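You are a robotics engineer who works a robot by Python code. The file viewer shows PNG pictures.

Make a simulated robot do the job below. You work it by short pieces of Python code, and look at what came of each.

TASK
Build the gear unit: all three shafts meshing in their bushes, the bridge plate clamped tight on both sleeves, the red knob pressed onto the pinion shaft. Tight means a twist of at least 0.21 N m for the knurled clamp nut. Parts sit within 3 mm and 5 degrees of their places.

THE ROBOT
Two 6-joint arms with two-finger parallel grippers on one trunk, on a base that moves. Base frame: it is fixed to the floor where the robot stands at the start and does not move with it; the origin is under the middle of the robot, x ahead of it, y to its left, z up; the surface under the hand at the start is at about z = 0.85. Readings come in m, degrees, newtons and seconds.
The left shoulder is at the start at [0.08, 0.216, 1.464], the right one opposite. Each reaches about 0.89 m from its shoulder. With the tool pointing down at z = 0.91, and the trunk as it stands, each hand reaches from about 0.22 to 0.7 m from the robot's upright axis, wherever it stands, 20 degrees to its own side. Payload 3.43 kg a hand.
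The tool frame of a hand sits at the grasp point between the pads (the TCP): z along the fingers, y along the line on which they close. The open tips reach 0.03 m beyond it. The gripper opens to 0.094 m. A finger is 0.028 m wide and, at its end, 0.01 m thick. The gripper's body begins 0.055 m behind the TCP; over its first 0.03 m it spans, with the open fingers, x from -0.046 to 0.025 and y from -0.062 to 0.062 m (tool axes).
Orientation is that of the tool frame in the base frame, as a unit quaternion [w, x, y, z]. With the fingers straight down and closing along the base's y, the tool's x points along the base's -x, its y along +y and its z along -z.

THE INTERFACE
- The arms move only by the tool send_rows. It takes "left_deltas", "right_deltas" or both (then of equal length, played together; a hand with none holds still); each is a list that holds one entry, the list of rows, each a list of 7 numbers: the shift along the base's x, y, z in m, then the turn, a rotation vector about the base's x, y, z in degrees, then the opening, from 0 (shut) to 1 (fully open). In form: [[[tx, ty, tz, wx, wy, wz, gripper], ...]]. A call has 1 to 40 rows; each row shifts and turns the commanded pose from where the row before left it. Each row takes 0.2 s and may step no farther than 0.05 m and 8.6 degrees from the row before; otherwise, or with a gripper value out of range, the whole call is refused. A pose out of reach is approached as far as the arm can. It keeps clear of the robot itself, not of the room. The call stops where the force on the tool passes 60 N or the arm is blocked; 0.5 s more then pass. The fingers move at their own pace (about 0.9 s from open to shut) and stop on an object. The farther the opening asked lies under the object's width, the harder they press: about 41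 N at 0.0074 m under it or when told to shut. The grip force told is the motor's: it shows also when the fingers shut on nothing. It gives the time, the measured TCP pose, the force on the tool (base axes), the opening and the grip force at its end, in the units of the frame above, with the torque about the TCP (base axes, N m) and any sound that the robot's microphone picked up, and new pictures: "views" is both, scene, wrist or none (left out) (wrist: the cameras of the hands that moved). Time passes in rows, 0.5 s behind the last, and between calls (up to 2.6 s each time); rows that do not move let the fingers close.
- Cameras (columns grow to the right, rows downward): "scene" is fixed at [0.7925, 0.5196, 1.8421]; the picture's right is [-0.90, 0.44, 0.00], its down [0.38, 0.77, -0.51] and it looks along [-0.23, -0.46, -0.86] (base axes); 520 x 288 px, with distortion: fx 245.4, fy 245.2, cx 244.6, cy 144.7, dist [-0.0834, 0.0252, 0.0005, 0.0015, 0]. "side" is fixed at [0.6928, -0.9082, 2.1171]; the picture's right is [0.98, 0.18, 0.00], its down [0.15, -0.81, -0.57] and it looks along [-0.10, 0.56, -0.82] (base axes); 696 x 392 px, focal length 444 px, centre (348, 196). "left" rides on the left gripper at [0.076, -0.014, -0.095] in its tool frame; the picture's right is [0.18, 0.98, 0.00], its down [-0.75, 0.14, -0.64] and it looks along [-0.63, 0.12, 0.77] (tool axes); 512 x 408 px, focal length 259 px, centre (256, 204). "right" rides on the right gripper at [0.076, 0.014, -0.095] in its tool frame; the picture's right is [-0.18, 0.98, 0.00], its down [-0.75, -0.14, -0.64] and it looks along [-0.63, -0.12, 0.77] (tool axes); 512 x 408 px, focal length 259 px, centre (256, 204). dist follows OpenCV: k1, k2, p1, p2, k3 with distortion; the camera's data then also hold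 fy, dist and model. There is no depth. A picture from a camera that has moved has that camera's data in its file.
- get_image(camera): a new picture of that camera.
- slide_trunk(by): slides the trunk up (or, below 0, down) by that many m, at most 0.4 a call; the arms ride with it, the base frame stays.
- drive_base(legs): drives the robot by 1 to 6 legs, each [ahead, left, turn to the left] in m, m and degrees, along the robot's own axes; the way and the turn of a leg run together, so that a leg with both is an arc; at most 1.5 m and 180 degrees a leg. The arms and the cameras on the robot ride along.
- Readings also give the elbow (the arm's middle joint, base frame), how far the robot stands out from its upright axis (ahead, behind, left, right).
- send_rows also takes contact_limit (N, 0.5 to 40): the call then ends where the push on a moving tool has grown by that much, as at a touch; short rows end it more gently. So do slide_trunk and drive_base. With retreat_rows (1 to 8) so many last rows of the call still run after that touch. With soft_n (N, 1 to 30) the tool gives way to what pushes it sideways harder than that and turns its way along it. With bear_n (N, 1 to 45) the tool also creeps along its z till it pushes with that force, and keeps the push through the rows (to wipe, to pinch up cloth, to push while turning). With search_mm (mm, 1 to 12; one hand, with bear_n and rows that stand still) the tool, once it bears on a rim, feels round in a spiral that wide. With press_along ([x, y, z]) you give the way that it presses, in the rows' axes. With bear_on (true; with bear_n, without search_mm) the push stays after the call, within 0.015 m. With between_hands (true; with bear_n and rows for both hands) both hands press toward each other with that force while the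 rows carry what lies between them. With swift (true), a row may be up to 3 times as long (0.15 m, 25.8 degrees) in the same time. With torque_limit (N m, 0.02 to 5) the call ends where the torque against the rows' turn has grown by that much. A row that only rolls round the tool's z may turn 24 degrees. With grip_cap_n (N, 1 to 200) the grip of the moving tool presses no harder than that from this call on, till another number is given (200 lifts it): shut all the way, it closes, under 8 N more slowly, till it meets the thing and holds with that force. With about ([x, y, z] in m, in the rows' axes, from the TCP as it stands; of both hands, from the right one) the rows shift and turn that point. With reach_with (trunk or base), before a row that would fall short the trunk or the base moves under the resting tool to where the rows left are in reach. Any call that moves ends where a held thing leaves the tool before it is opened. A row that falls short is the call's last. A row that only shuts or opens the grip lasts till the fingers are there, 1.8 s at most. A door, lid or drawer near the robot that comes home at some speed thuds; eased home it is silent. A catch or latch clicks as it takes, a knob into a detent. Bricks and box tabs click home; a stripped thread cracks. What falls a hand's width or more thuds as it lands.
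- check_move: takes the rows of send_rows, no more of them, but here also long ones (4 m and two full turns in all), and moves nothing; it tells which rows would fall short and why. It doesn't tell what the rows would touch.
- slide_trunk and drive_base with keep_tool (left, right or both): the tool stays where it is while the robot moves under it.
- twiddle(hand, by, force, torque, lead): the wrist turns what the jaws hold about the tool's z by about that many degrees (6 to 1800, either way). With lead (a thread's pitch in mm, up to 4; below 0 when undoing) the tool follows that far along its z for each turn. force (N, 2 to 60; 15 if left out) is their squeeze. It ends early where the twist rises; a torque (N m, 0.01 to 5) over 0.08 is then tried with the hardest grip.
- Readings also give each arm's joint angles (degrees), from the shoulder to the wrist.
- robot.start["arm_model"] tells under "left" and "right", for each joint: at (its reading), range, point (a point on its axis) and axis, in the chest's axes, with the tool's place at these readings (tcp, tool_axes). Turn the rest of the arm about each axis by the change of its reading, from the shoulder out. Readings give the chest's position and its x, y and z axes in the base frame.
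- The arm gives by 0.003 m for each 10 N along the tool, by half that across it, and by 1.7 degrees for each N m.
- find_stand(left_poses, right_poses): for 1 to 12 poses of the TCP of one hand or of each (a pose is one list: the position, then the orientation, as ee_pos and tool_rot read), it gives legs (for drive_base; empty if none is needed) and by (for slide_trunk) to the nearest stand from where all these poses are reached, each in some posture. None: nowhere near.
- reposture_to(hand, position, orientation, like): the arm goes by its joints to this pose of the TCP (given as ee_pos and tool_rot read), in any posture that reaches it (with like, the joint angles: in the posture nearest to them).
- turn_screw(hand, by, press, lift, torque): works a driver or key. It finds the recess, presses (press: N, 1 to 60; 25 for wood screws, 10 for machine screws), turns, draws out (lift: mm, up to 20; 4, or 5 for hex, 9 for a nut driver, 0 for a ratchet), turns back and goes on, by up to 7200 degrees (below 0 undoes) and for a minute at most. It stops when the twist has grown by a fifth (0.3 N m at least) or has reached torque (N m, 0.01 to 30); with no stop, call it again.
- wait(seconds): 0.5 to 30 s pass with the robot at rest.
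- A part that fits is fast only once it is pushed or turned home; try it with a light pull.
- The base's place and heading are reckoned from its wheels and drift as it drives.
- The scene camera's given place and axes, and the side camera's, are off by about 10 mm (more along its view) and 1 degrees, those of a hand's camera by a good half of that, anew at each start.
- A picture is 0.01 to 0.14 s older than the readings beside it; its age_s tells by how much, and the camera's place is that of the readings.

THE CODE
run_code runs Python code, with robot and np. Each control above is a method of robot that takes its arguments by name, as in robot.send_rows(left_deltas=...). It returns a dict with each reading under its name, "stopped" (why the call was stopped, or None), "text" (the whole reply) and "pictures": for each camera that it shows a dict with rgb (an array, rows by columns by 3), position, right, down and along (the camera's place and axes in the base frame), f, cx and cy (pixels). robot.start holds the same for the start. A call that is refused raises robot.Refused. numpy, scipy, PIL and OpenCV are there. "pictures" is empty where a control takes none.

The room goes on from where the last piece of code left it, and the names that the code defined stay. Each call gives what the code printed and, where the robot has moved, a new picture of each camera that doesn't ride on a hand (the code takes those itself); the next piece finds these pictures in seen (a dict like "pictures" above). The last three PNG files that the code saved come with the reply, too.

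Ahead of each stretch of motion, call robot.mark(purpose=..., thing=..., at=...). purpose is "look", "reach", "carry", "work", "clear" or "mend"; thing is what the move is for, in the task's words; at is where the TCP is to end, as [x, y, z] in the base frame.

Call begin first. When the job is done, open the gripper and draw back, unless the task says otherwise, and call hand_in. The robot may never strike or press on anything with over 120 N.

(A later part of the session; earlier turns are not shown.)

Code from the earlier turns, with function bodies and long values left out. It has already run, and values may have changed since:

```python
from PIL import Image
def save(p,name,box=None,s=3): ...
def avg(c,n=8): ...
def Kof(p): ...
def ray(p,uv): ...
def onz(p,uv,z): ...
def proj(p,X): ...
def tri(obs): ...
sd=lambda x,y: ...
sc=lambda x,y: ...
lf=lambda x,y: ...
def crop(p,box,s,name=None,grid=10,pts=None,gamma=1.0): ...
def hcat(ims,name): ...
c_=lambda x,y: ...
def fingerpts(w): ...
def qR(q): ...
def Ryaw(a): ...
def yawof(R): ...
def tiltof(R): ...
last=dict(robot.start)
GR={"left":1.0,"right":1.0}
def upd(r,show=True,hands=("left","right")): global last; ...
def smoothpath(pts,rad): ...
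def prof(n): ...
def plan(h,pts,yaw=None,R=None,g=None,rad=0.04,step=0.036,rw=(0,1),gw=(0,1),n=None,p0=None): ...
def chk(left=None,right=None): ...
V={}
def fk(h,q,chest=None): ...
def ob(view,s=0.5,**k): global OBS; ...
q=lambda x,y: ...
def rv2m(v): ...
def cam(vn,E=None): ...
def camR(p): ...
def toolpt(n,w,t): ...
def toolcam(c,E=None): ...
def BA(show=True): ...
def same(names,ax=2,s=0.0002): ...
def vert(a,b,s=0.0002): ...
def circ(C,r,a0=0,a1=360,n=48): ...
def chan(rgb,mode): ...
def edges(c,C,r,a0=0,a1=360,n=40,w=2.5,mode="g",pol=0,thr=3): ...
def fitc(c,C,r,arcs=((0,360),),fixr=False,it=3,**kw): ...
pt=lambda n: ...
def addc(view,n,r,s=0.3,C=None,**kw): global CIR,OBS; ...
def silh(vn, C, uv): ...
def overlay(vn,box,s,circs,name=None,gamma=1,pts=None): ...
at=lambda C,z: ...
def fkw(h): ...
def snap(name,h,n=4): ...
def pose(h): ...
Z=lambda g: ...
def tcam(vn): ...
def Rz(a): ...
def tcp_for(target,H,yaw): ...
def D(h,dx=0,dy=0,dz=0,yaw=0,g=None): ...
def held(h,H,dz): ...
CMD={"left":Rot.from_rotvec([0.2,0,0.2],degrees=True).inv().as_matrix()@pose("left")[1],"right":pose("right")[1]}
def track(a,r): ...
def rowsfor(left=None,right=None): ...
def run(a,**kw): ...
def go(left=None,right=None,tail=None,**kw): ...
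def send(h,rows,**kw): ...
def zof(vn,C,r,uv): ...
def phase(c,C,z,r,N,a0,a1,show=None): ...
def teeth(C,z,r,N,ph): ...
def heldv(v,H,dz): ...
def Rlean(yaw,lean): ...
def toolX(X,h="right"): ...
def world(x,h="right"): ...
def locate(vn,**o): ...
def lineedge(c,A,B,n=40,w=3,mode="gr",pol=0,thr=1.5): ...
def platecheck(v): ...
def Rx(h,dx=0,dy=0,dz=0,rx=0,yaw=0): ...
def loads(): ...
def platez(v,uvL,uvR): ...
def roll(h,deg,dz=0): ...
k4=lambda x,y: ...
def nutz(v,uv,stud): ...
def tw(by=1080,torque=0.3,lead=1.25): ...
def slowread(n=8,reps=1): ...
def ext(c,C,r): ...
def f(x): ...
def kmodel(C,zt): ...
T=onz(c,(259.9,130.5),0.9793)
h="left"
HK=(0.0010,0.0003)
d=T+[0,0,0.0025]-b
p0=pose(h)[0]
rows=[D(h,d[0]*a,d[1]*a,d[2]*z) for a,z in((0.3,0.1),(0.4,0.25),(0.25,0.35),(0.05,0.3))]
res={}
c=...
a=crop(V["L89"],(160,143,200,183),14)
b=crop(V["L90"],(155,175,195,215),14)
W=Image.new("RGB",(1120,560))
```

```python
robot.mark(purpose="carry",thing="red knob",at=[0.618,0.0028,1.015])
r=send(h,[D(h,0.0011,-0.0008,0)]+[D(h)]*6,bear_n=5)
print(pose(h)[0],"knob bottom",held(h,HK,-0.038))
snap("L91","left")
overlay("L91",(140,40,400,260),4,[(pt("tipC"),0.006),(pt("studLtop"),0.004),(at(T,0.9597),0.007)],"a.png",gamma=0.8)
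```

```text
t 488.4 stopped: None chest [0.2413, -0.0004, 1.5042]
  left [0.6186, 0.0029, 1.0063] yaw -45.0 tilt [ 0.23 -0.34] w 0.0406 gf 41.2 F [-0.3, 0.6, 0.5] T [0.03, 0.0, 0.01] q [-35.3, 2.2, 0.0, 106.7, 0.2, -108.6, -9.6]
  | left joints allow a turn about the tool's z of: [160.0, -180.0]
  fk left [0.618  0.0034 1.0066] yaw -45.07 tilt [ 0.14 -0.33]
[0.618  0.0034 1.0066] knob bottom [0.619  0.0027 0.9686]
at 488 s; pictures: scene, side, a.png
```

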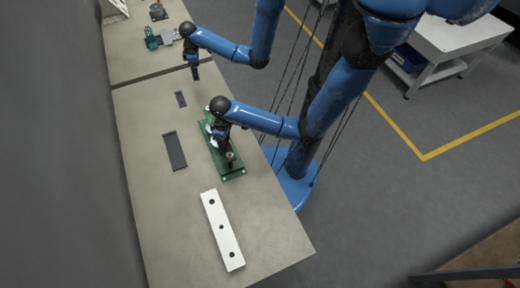

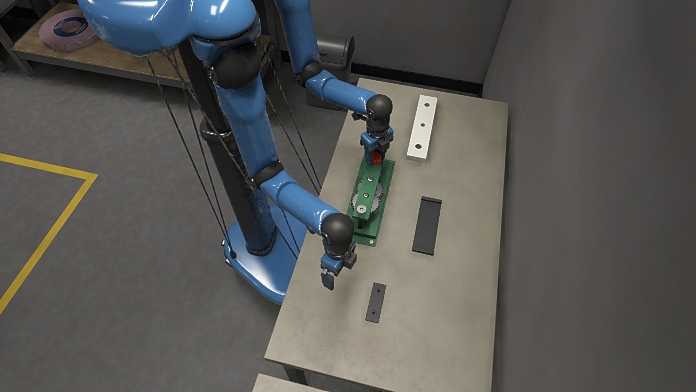

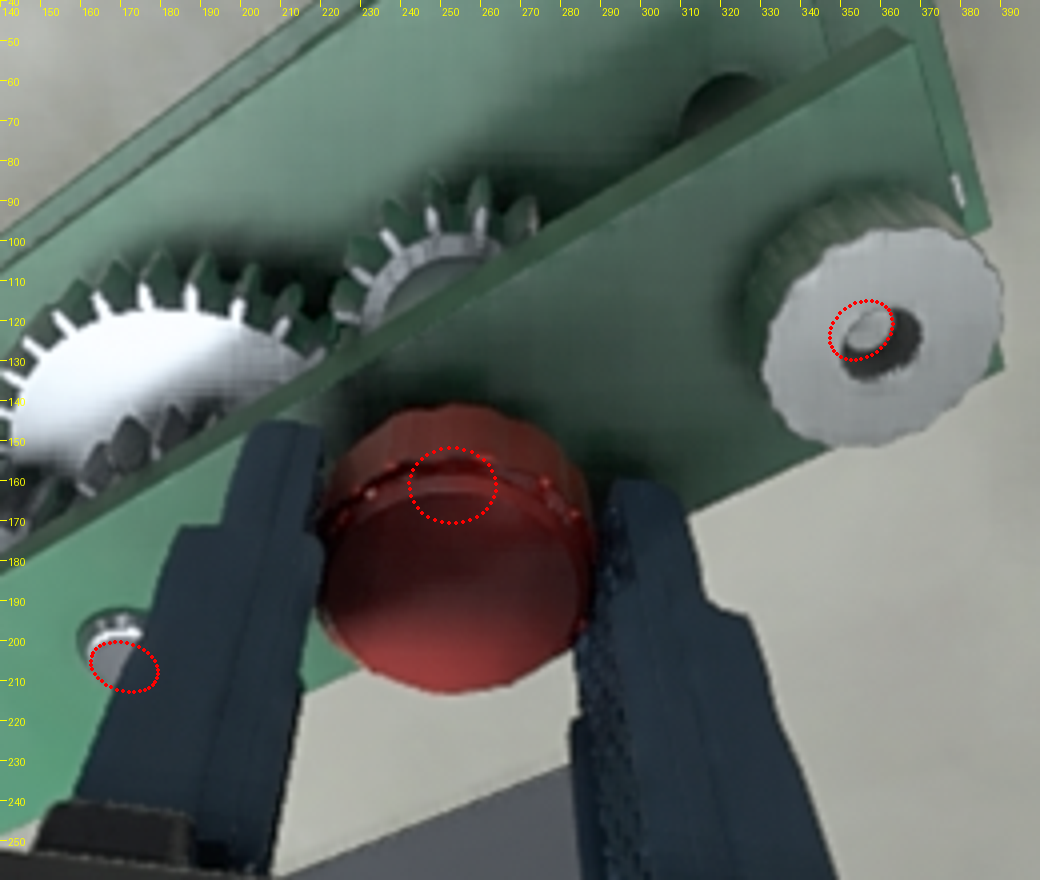

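```python
robot.mark(purpose="work",thing="red knob",at=[0.618,0.003,1.000])
r=send(h,[D(h)]*9,bear_n=25)
print(r["text"])
print(pose(h)[0],"knob bottom",held(h,HK,-0.038))
snap("L92","left")
overlay("L92",(140,40,400,260),4,[(pt("tipC"),0.006),(pt("studLtop"),0.004),(at(T,0.9597),0.007)],"a.png",gamma=0.8)
```

```text
t 490.4 stopped: None chest [0.2393, 0.0004, 1.5046]
  left [0.6191, 0.0025, 1.0018] yaw -45.0 tilt [ 0.49 -0.33] w 0.0406 gf 41.2 F [-1.8, 2.5, 23.9] T [0.13, 0.13, -0.01] q [-35.3, 2.2, 0.0, 105.7, 0.1, -107.4, -9.6]
  | left joints allow a turn about the tool's z of: [160.0, -180.0]
  | heard: snap
  fk left [0.6187 0.0032 1.0022] yaw -45.04 tilt [ 0.47 -0.39]
time_s: 490.4
left_ee_pos: [0.6191, 0.0025, 1.0018]
left_tool_rot: [0.005, 0.383, 0.924, -0.001]
left_wrist_force: [-1.8, 2.5, 23.9]
left_mean force: [-1.54, 2.78, 19.75]
left_wrist_torque: [0.13, 0.13, -0.01]
left_width: 0.0406
left_finger_force: 41.2
left_joint angles: [-35.3, 2.2, 0.0, 105.7, 0.1, -107.4, -9.6]
left_elbow: [0.364, 0.1853, 1.1449]
right_ee_pos: [0.5782, -0.42, 1.0306]
right_tool_rot: [-0.002, 0.173, 0.985, 0.001]
right_wrist_force: [-0.2, -0.9, 0.4]
right_mean force: [-0.18, -0.27, 0.09]
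right_wrist_torque: [0.02, 0.02, 0.01]
right_width: 0.0919
right_finger_force: 0.1
right_joint angles: [38.2, -1.9, 0.0, 115.5, -0.1, -113.9, -18.4]
right_elbow: [0.341, -0.2286, 1.1381]
left joints allow a turn about the tool's z of: [160.0, -180.0]
trunk travel left (down, up): [-0.837, 0.003]
robot x, y, heading: [0.2419, 0.004, -0.1]
stands out: [0.429, 0.375, 0.314, 0.482]
chest position: [0.2393, 0.0004, 1.5046]
chest axes: [[1.0, -0.0019, 0.0018], [0.0019, 1.0, -0.0004], [-0.0018, 0.0004, 1.0]]
heard: snap
[0.6187 0.0032 1.0022] knob bottom [0.6199 0.0024 0.9642]
at 490 s; pictures: scene, side, a.png
```

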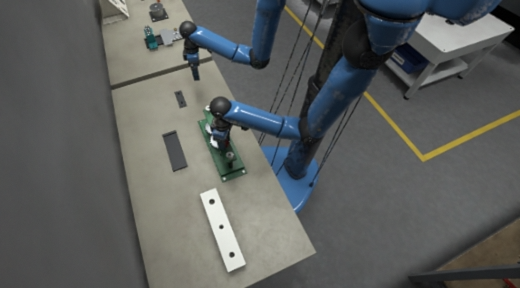

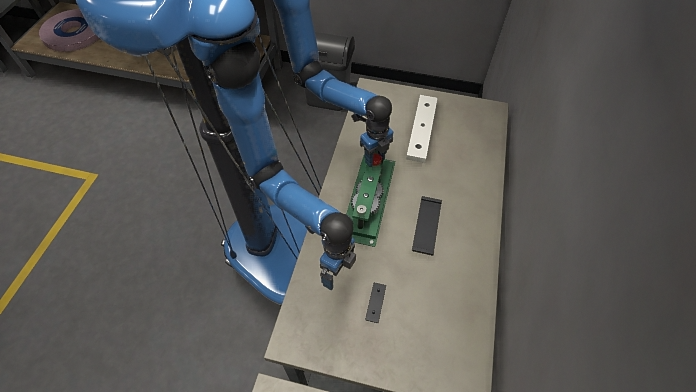

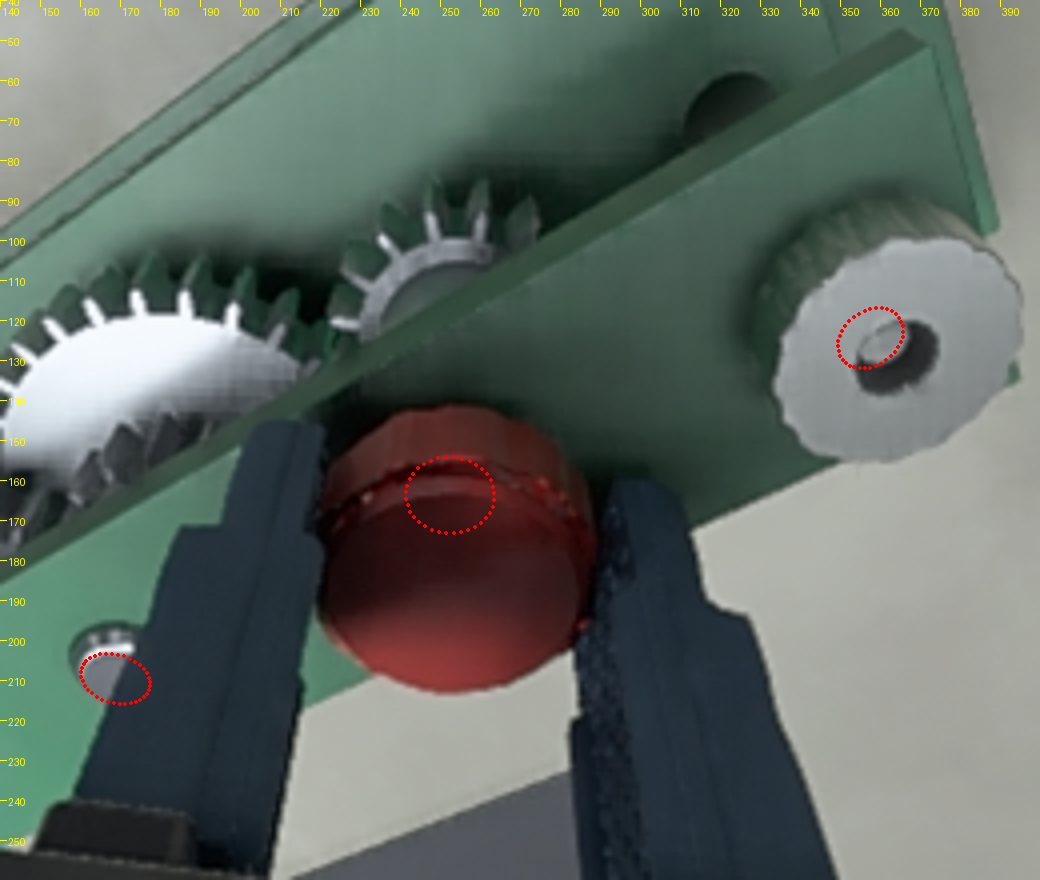

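```python
r=robot.get_image(camera="left")
print(r["text"][:900])
```

```text
taken
at 490 s; pictures: none, as the robot has not moved
```

```python
robot.mark(purpose="work",thing="red knob",at=[0.6187,0.003,1.004])
r=send(h,[D(h,dz=0.001)]*3)
print(pose(h)[0],"knob bottom",held(h,HK,-0.038))
snap("L93","left")
a=crop(V["L92"],(140,70,400,230),4,gamma=0.7); b=crop(V["L93"],(140,70,400,230),4,gamma=0.7)
W=Image.new("RGB",(1040,1280)); W.paste(a,(0,0)); W.paste(b,(0,640)); W.save("a.png")
```

```text
t 491.3 stopped: None chest [0.2408, 0.0001, 1.5058]
  left [0.619, 0.0009, 1.0027] yaw -45.0 tilt [ 0.38 -0.28] w 0.0406 gf 41.3 F [-1.0, 2.6, 17.3] T [0.07, 0.05, 0.0] q [-35.4, 2.3, 0.0, 105.6, 0.1, -107.6, -9.6]
  | left joints allow a turn about the tool's z of: [160.0, -180.0]
  fk left [0.6193 0.0025 1.0032] yaw -45.14 tilt [ 0.26 -0.27]
[0.6193 0.0025 1.0032] knob bottom [0.6204 0.0018 0.9652]
at 491 s; pictures: scene, side, a.png
```

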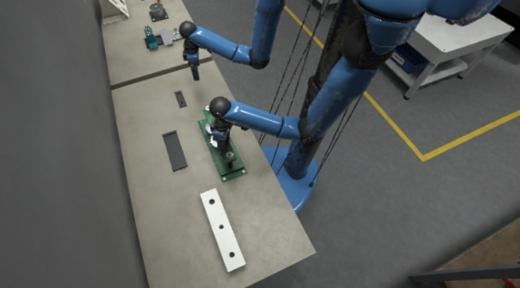

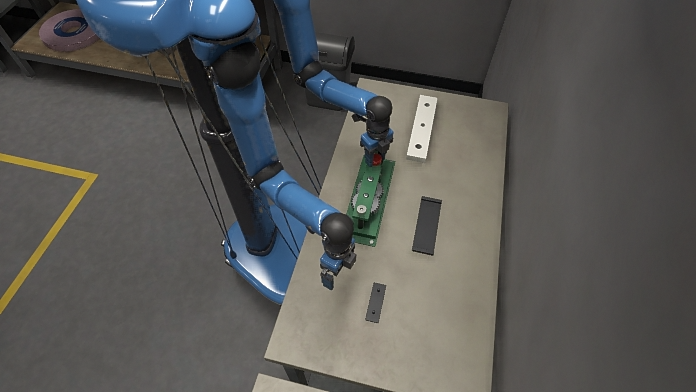

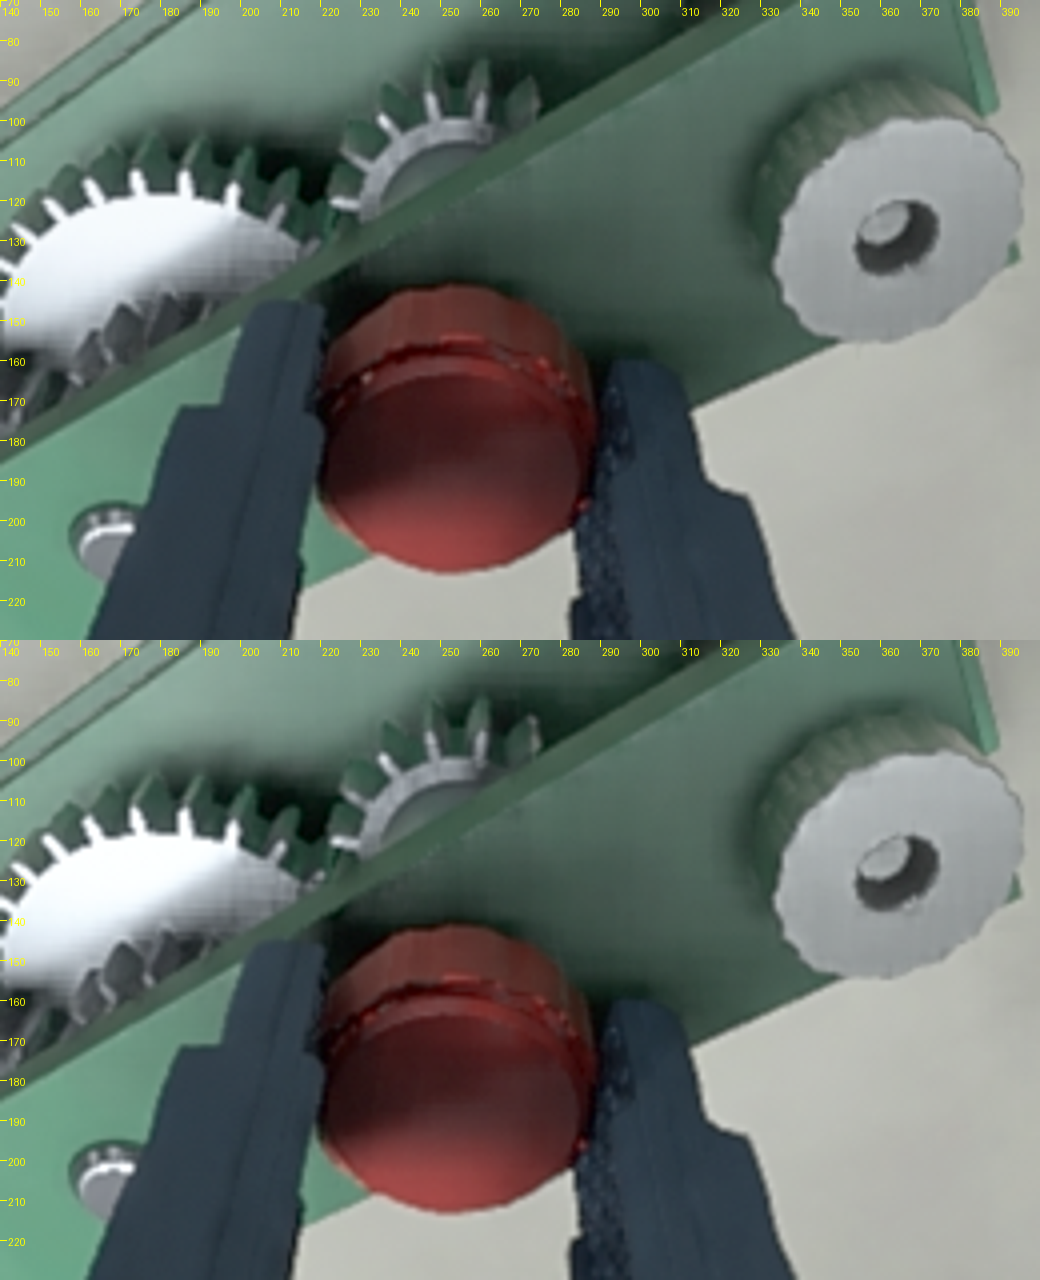

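```python
r=send(h,[D(h,dz=0.003)]*2+[D(h,dz=0.0015)]*2)
print(pose(h)[0],"knob bottom",held(h,HK,-0.038))
snap("L94","left")
a=crop(V["L93"],(140,70,400,230),4,gamma=0.7); b=crop(V["L94"],(140,70,400,230),4,gamma=0.7)
W=Image.new("RGB",(1040,1280)); W.paste(a,(0,0)); W.paste(b,(0,640)); W.save("a.png")
```

```text
t 492.3 stopped: None chest [0.2421, -0.0013, 1.5045]
  left [0.6183, 0.002, 1.0026] yaw -45.0 tilt [ 0.06 -0.15] w 0.0406 gf 41.1 F [0.0, 0.2, -3.9] T [-0.03, 0.01, 0.02] q [-35.4, 2.3, 0.0, 105.9, 0.1, -108.0, -9.5]
  | left joints allow a turn about the tool's z of: [160.0, -180.0]
  fk left [0.6195 0.0016 1.0031] yaw -45.05 tilt [ 0.11 -0.19]
[0.6195 0.0016 1.0031] knob bottom [0.6205 0.001  0.9651]
at 492 s; pictures: scene, side, a.png
```

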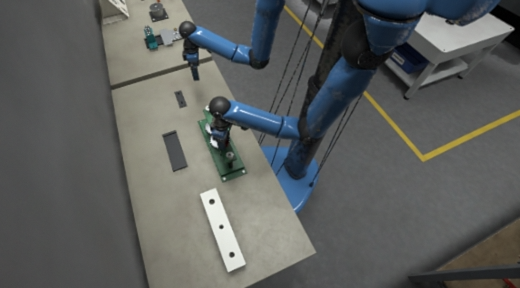

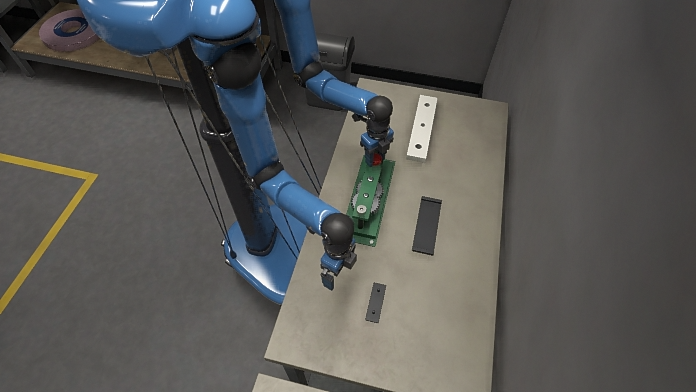

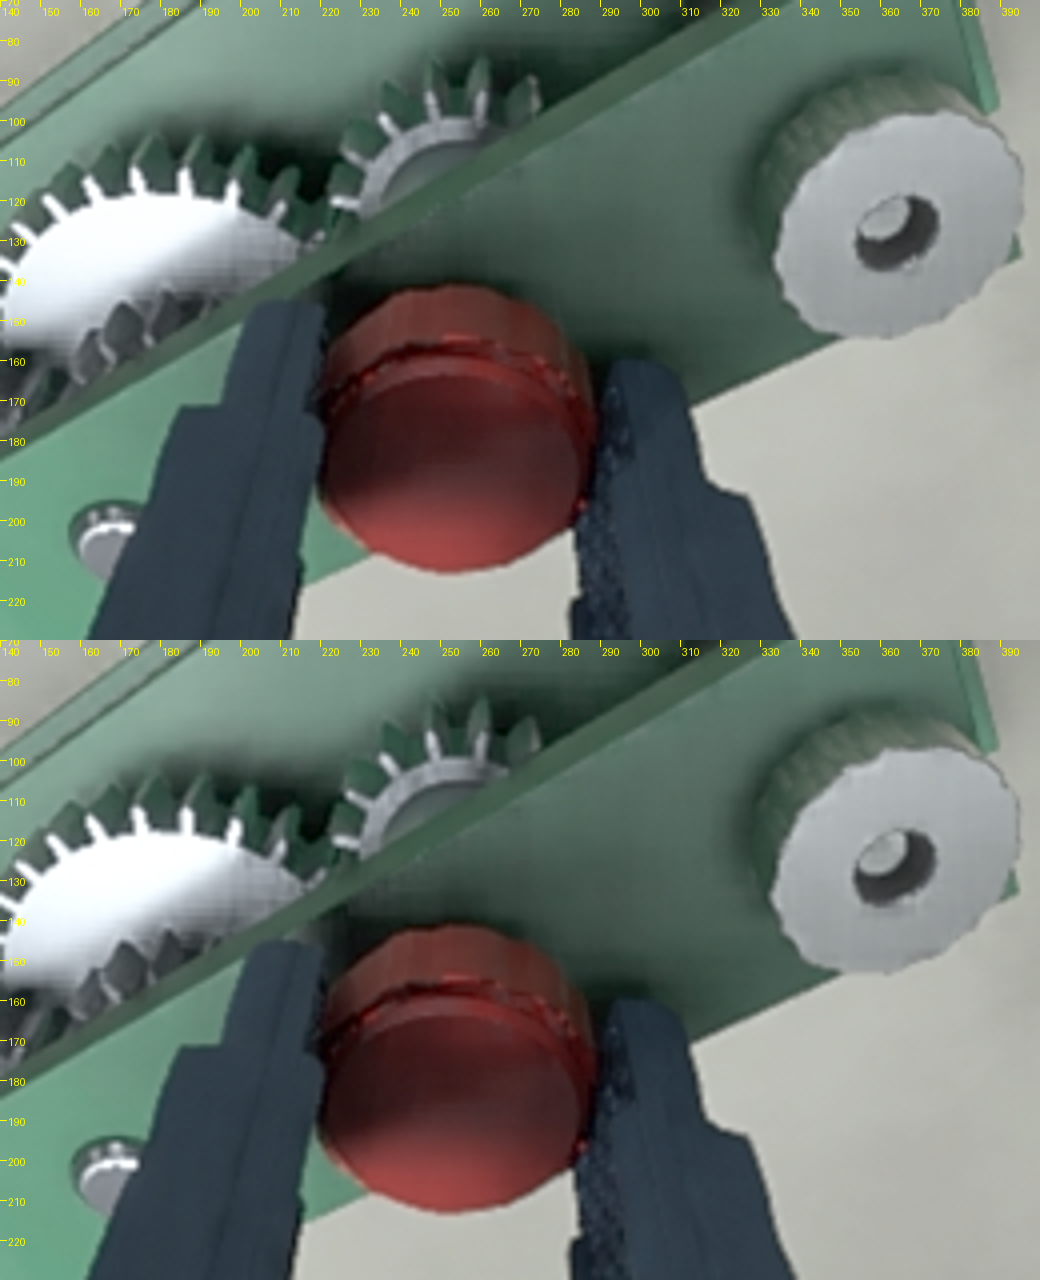

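```python
end=np.array([0.595,0.20,1.034])
p0=pose(h)[0]
rows=[D(h,dz=-0.0015,g=0.6),Z(0.62),Z(0.66),D(h,dz=0.006,g=0.7),D(h,dz=0.014,g=0.8),D(h,-0.001,0.004,0.010,g=0.9)]
rem=end-p0-np.sum(np.array(rows)[:,:3],axis=0)
w=np.array([0.6,1,1.2,1.2,1,0.6,0.25]); w/=w.sum()
for k in w: rows.append(D(h,*(rem*k),g=1.0))
rows=[list(map(float,x)) for x in rows]
c=robot.check_move(left_deltas=[rows])["text"]; print(c)
if "every row is in reach" in c:
    robot.mark(purpose="clear",thing="red knob",at=[float(v) for v in end])
    r=send(h,rows); GR[h]=1.0
    snap("L95","left"); snap("R96","right"); snap("si97","side"); snap("sc97","scene")
    crop(V["L95"],(0,0,512,408),2.5,"a.png",grid=0,gamma=0.85)
    crop(V["R96"],(0,0,512,408),2.5,"b.png",grid=0,gamma=0.85)
    crop(V["si97"],(320,130,440,270),7,"c.png",grid=0,gamma=0.85)
```

```text
every row is in reach
t 495.6 stopped: None chest [0.2421, -0.0014, 1.5047]
  left [0.5948, 0.202, 1.0346] yaw -45.0 tilt [ 0.02 -0.26] w 0.0936 gf 0.1 F [0.5, 0.1, 0.5] T [0.01, -0.03, 0.01] q [-2.5, -10.8, 0.0, 125.4, 0.4, -114.4, -42.4]
  | left joints allow a turn about the tool's z of: [130.0, -210.0]
  fk left [0.5952 0.2004 1.0356] yaw -45.17 tilt [ 0.19 -0.37]
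at 496 s; pictures: scene, side, a.png, b.png, c.png
```

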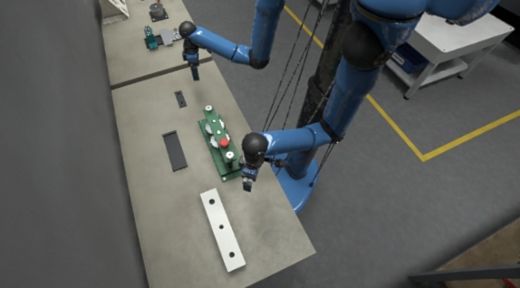

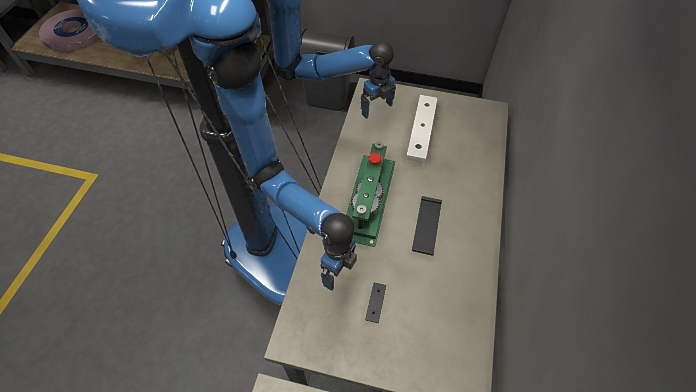

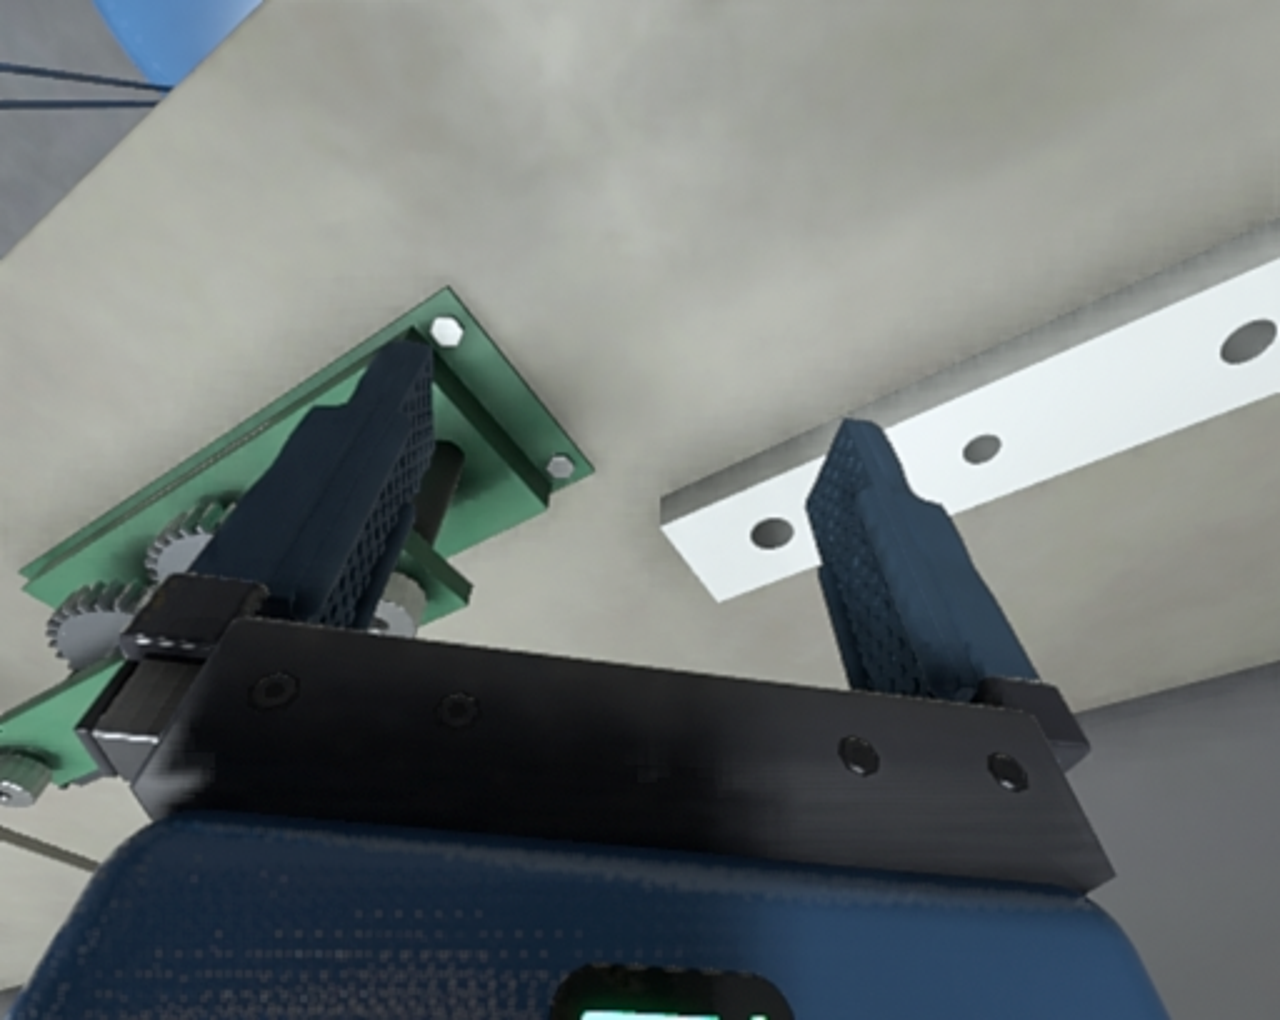

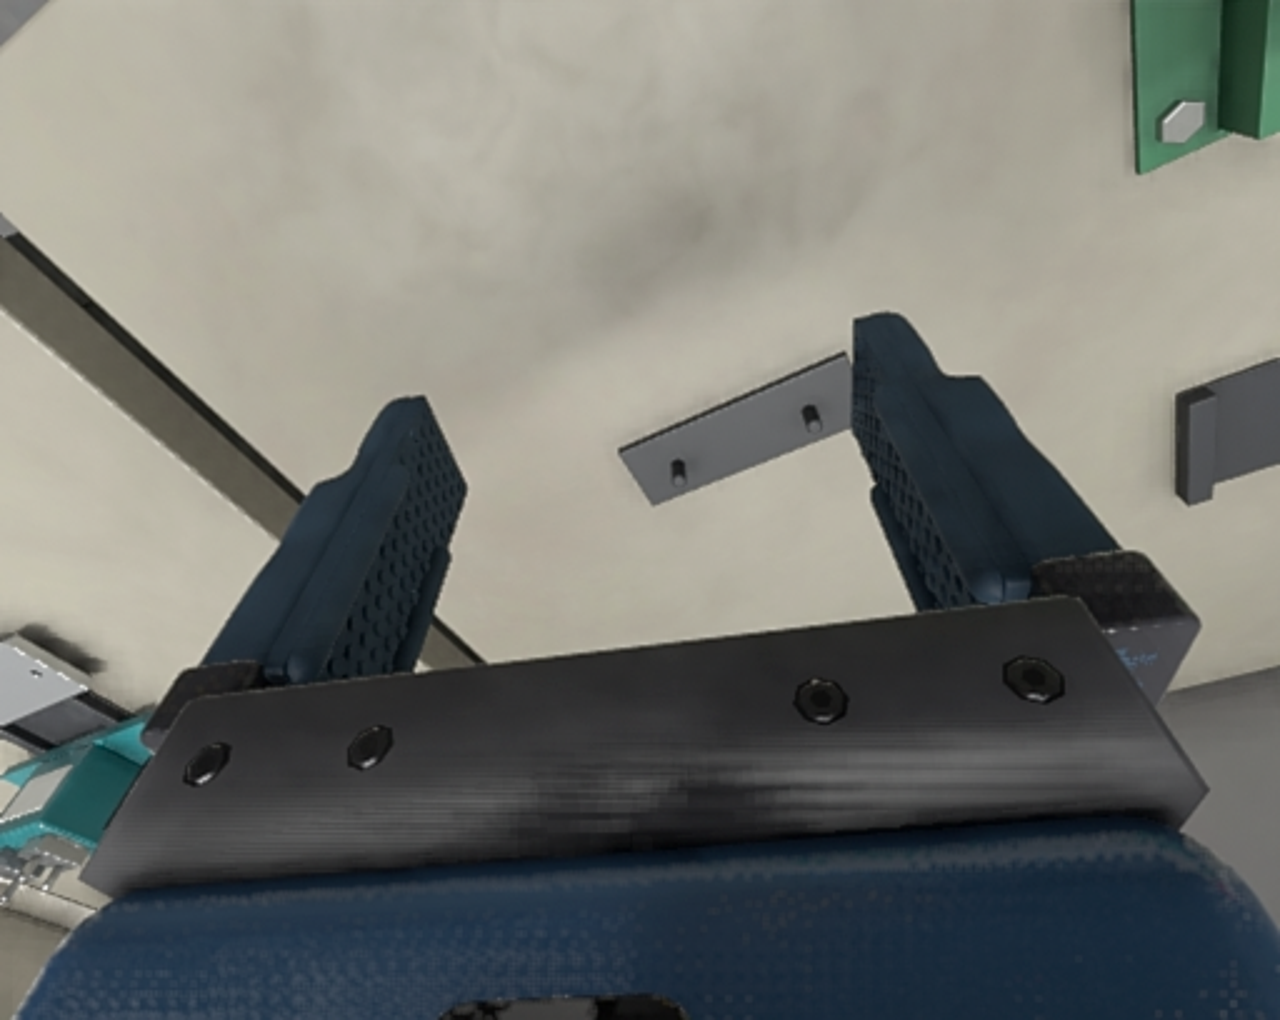

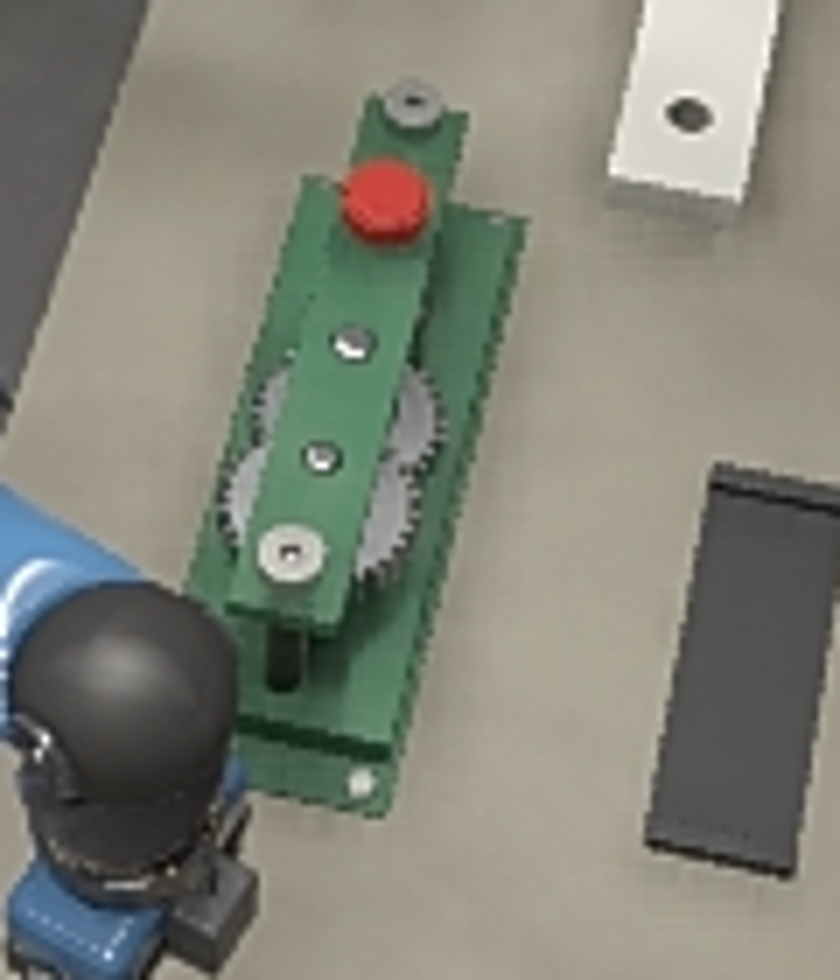

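```python
a=crop(V["si0"],(240,60,530,392),2.6,grid=0); b=crop(V["si97"],(240,60,530,392),2.6,grid=0)
W=Image.new("RGB",(a.width*2,a.height)); W.paste(a,(0,0)); W.paste(b,(a.width,0)); W.save("a.png")
a=crop(V["sc0"],(90,0,330,288),3,grid=0); b=crop(V["sc97"],(90,0,330,288),3,grid=0)
W=Image.new("RGB",(a.width*2,a.height)); W.paste(a,(0,0)); W.paste(b,(a.width,0)); W.save("b.png")
```

```text
at 496 s; pictures: a.png, b.png
```

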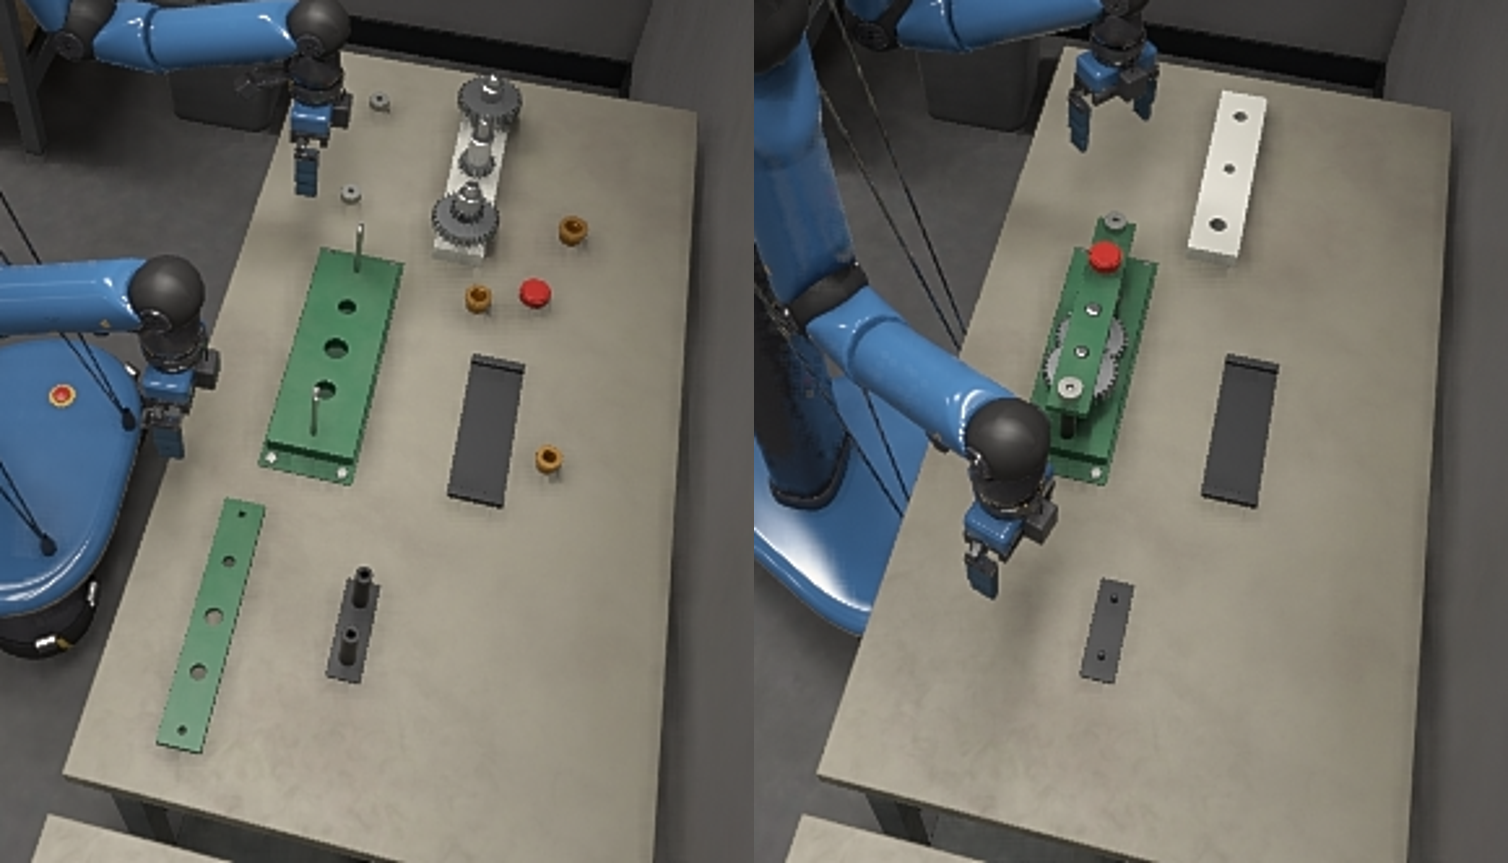

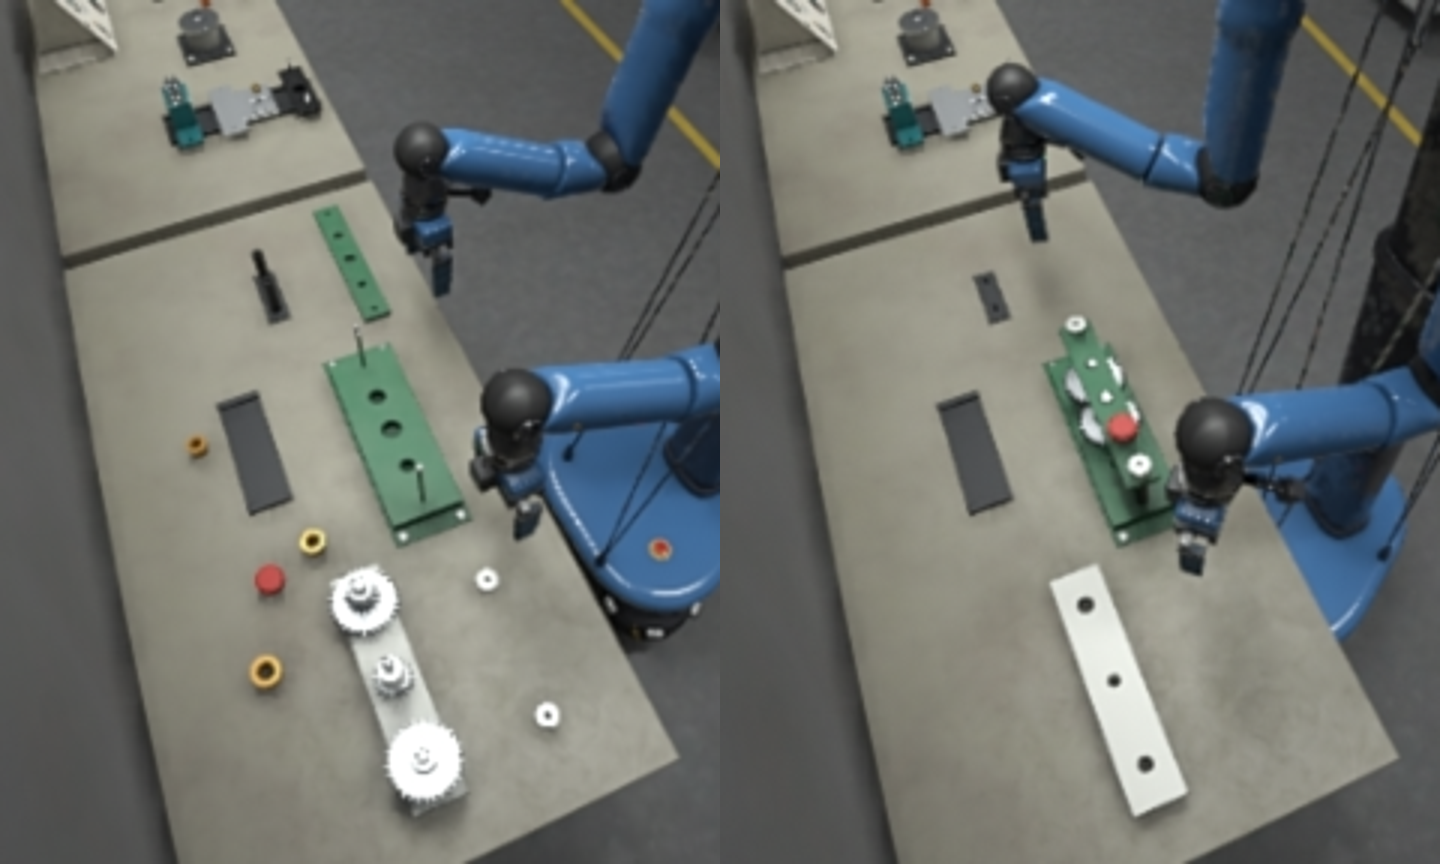

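Request:
hand_in()

```text
Handed in.
```

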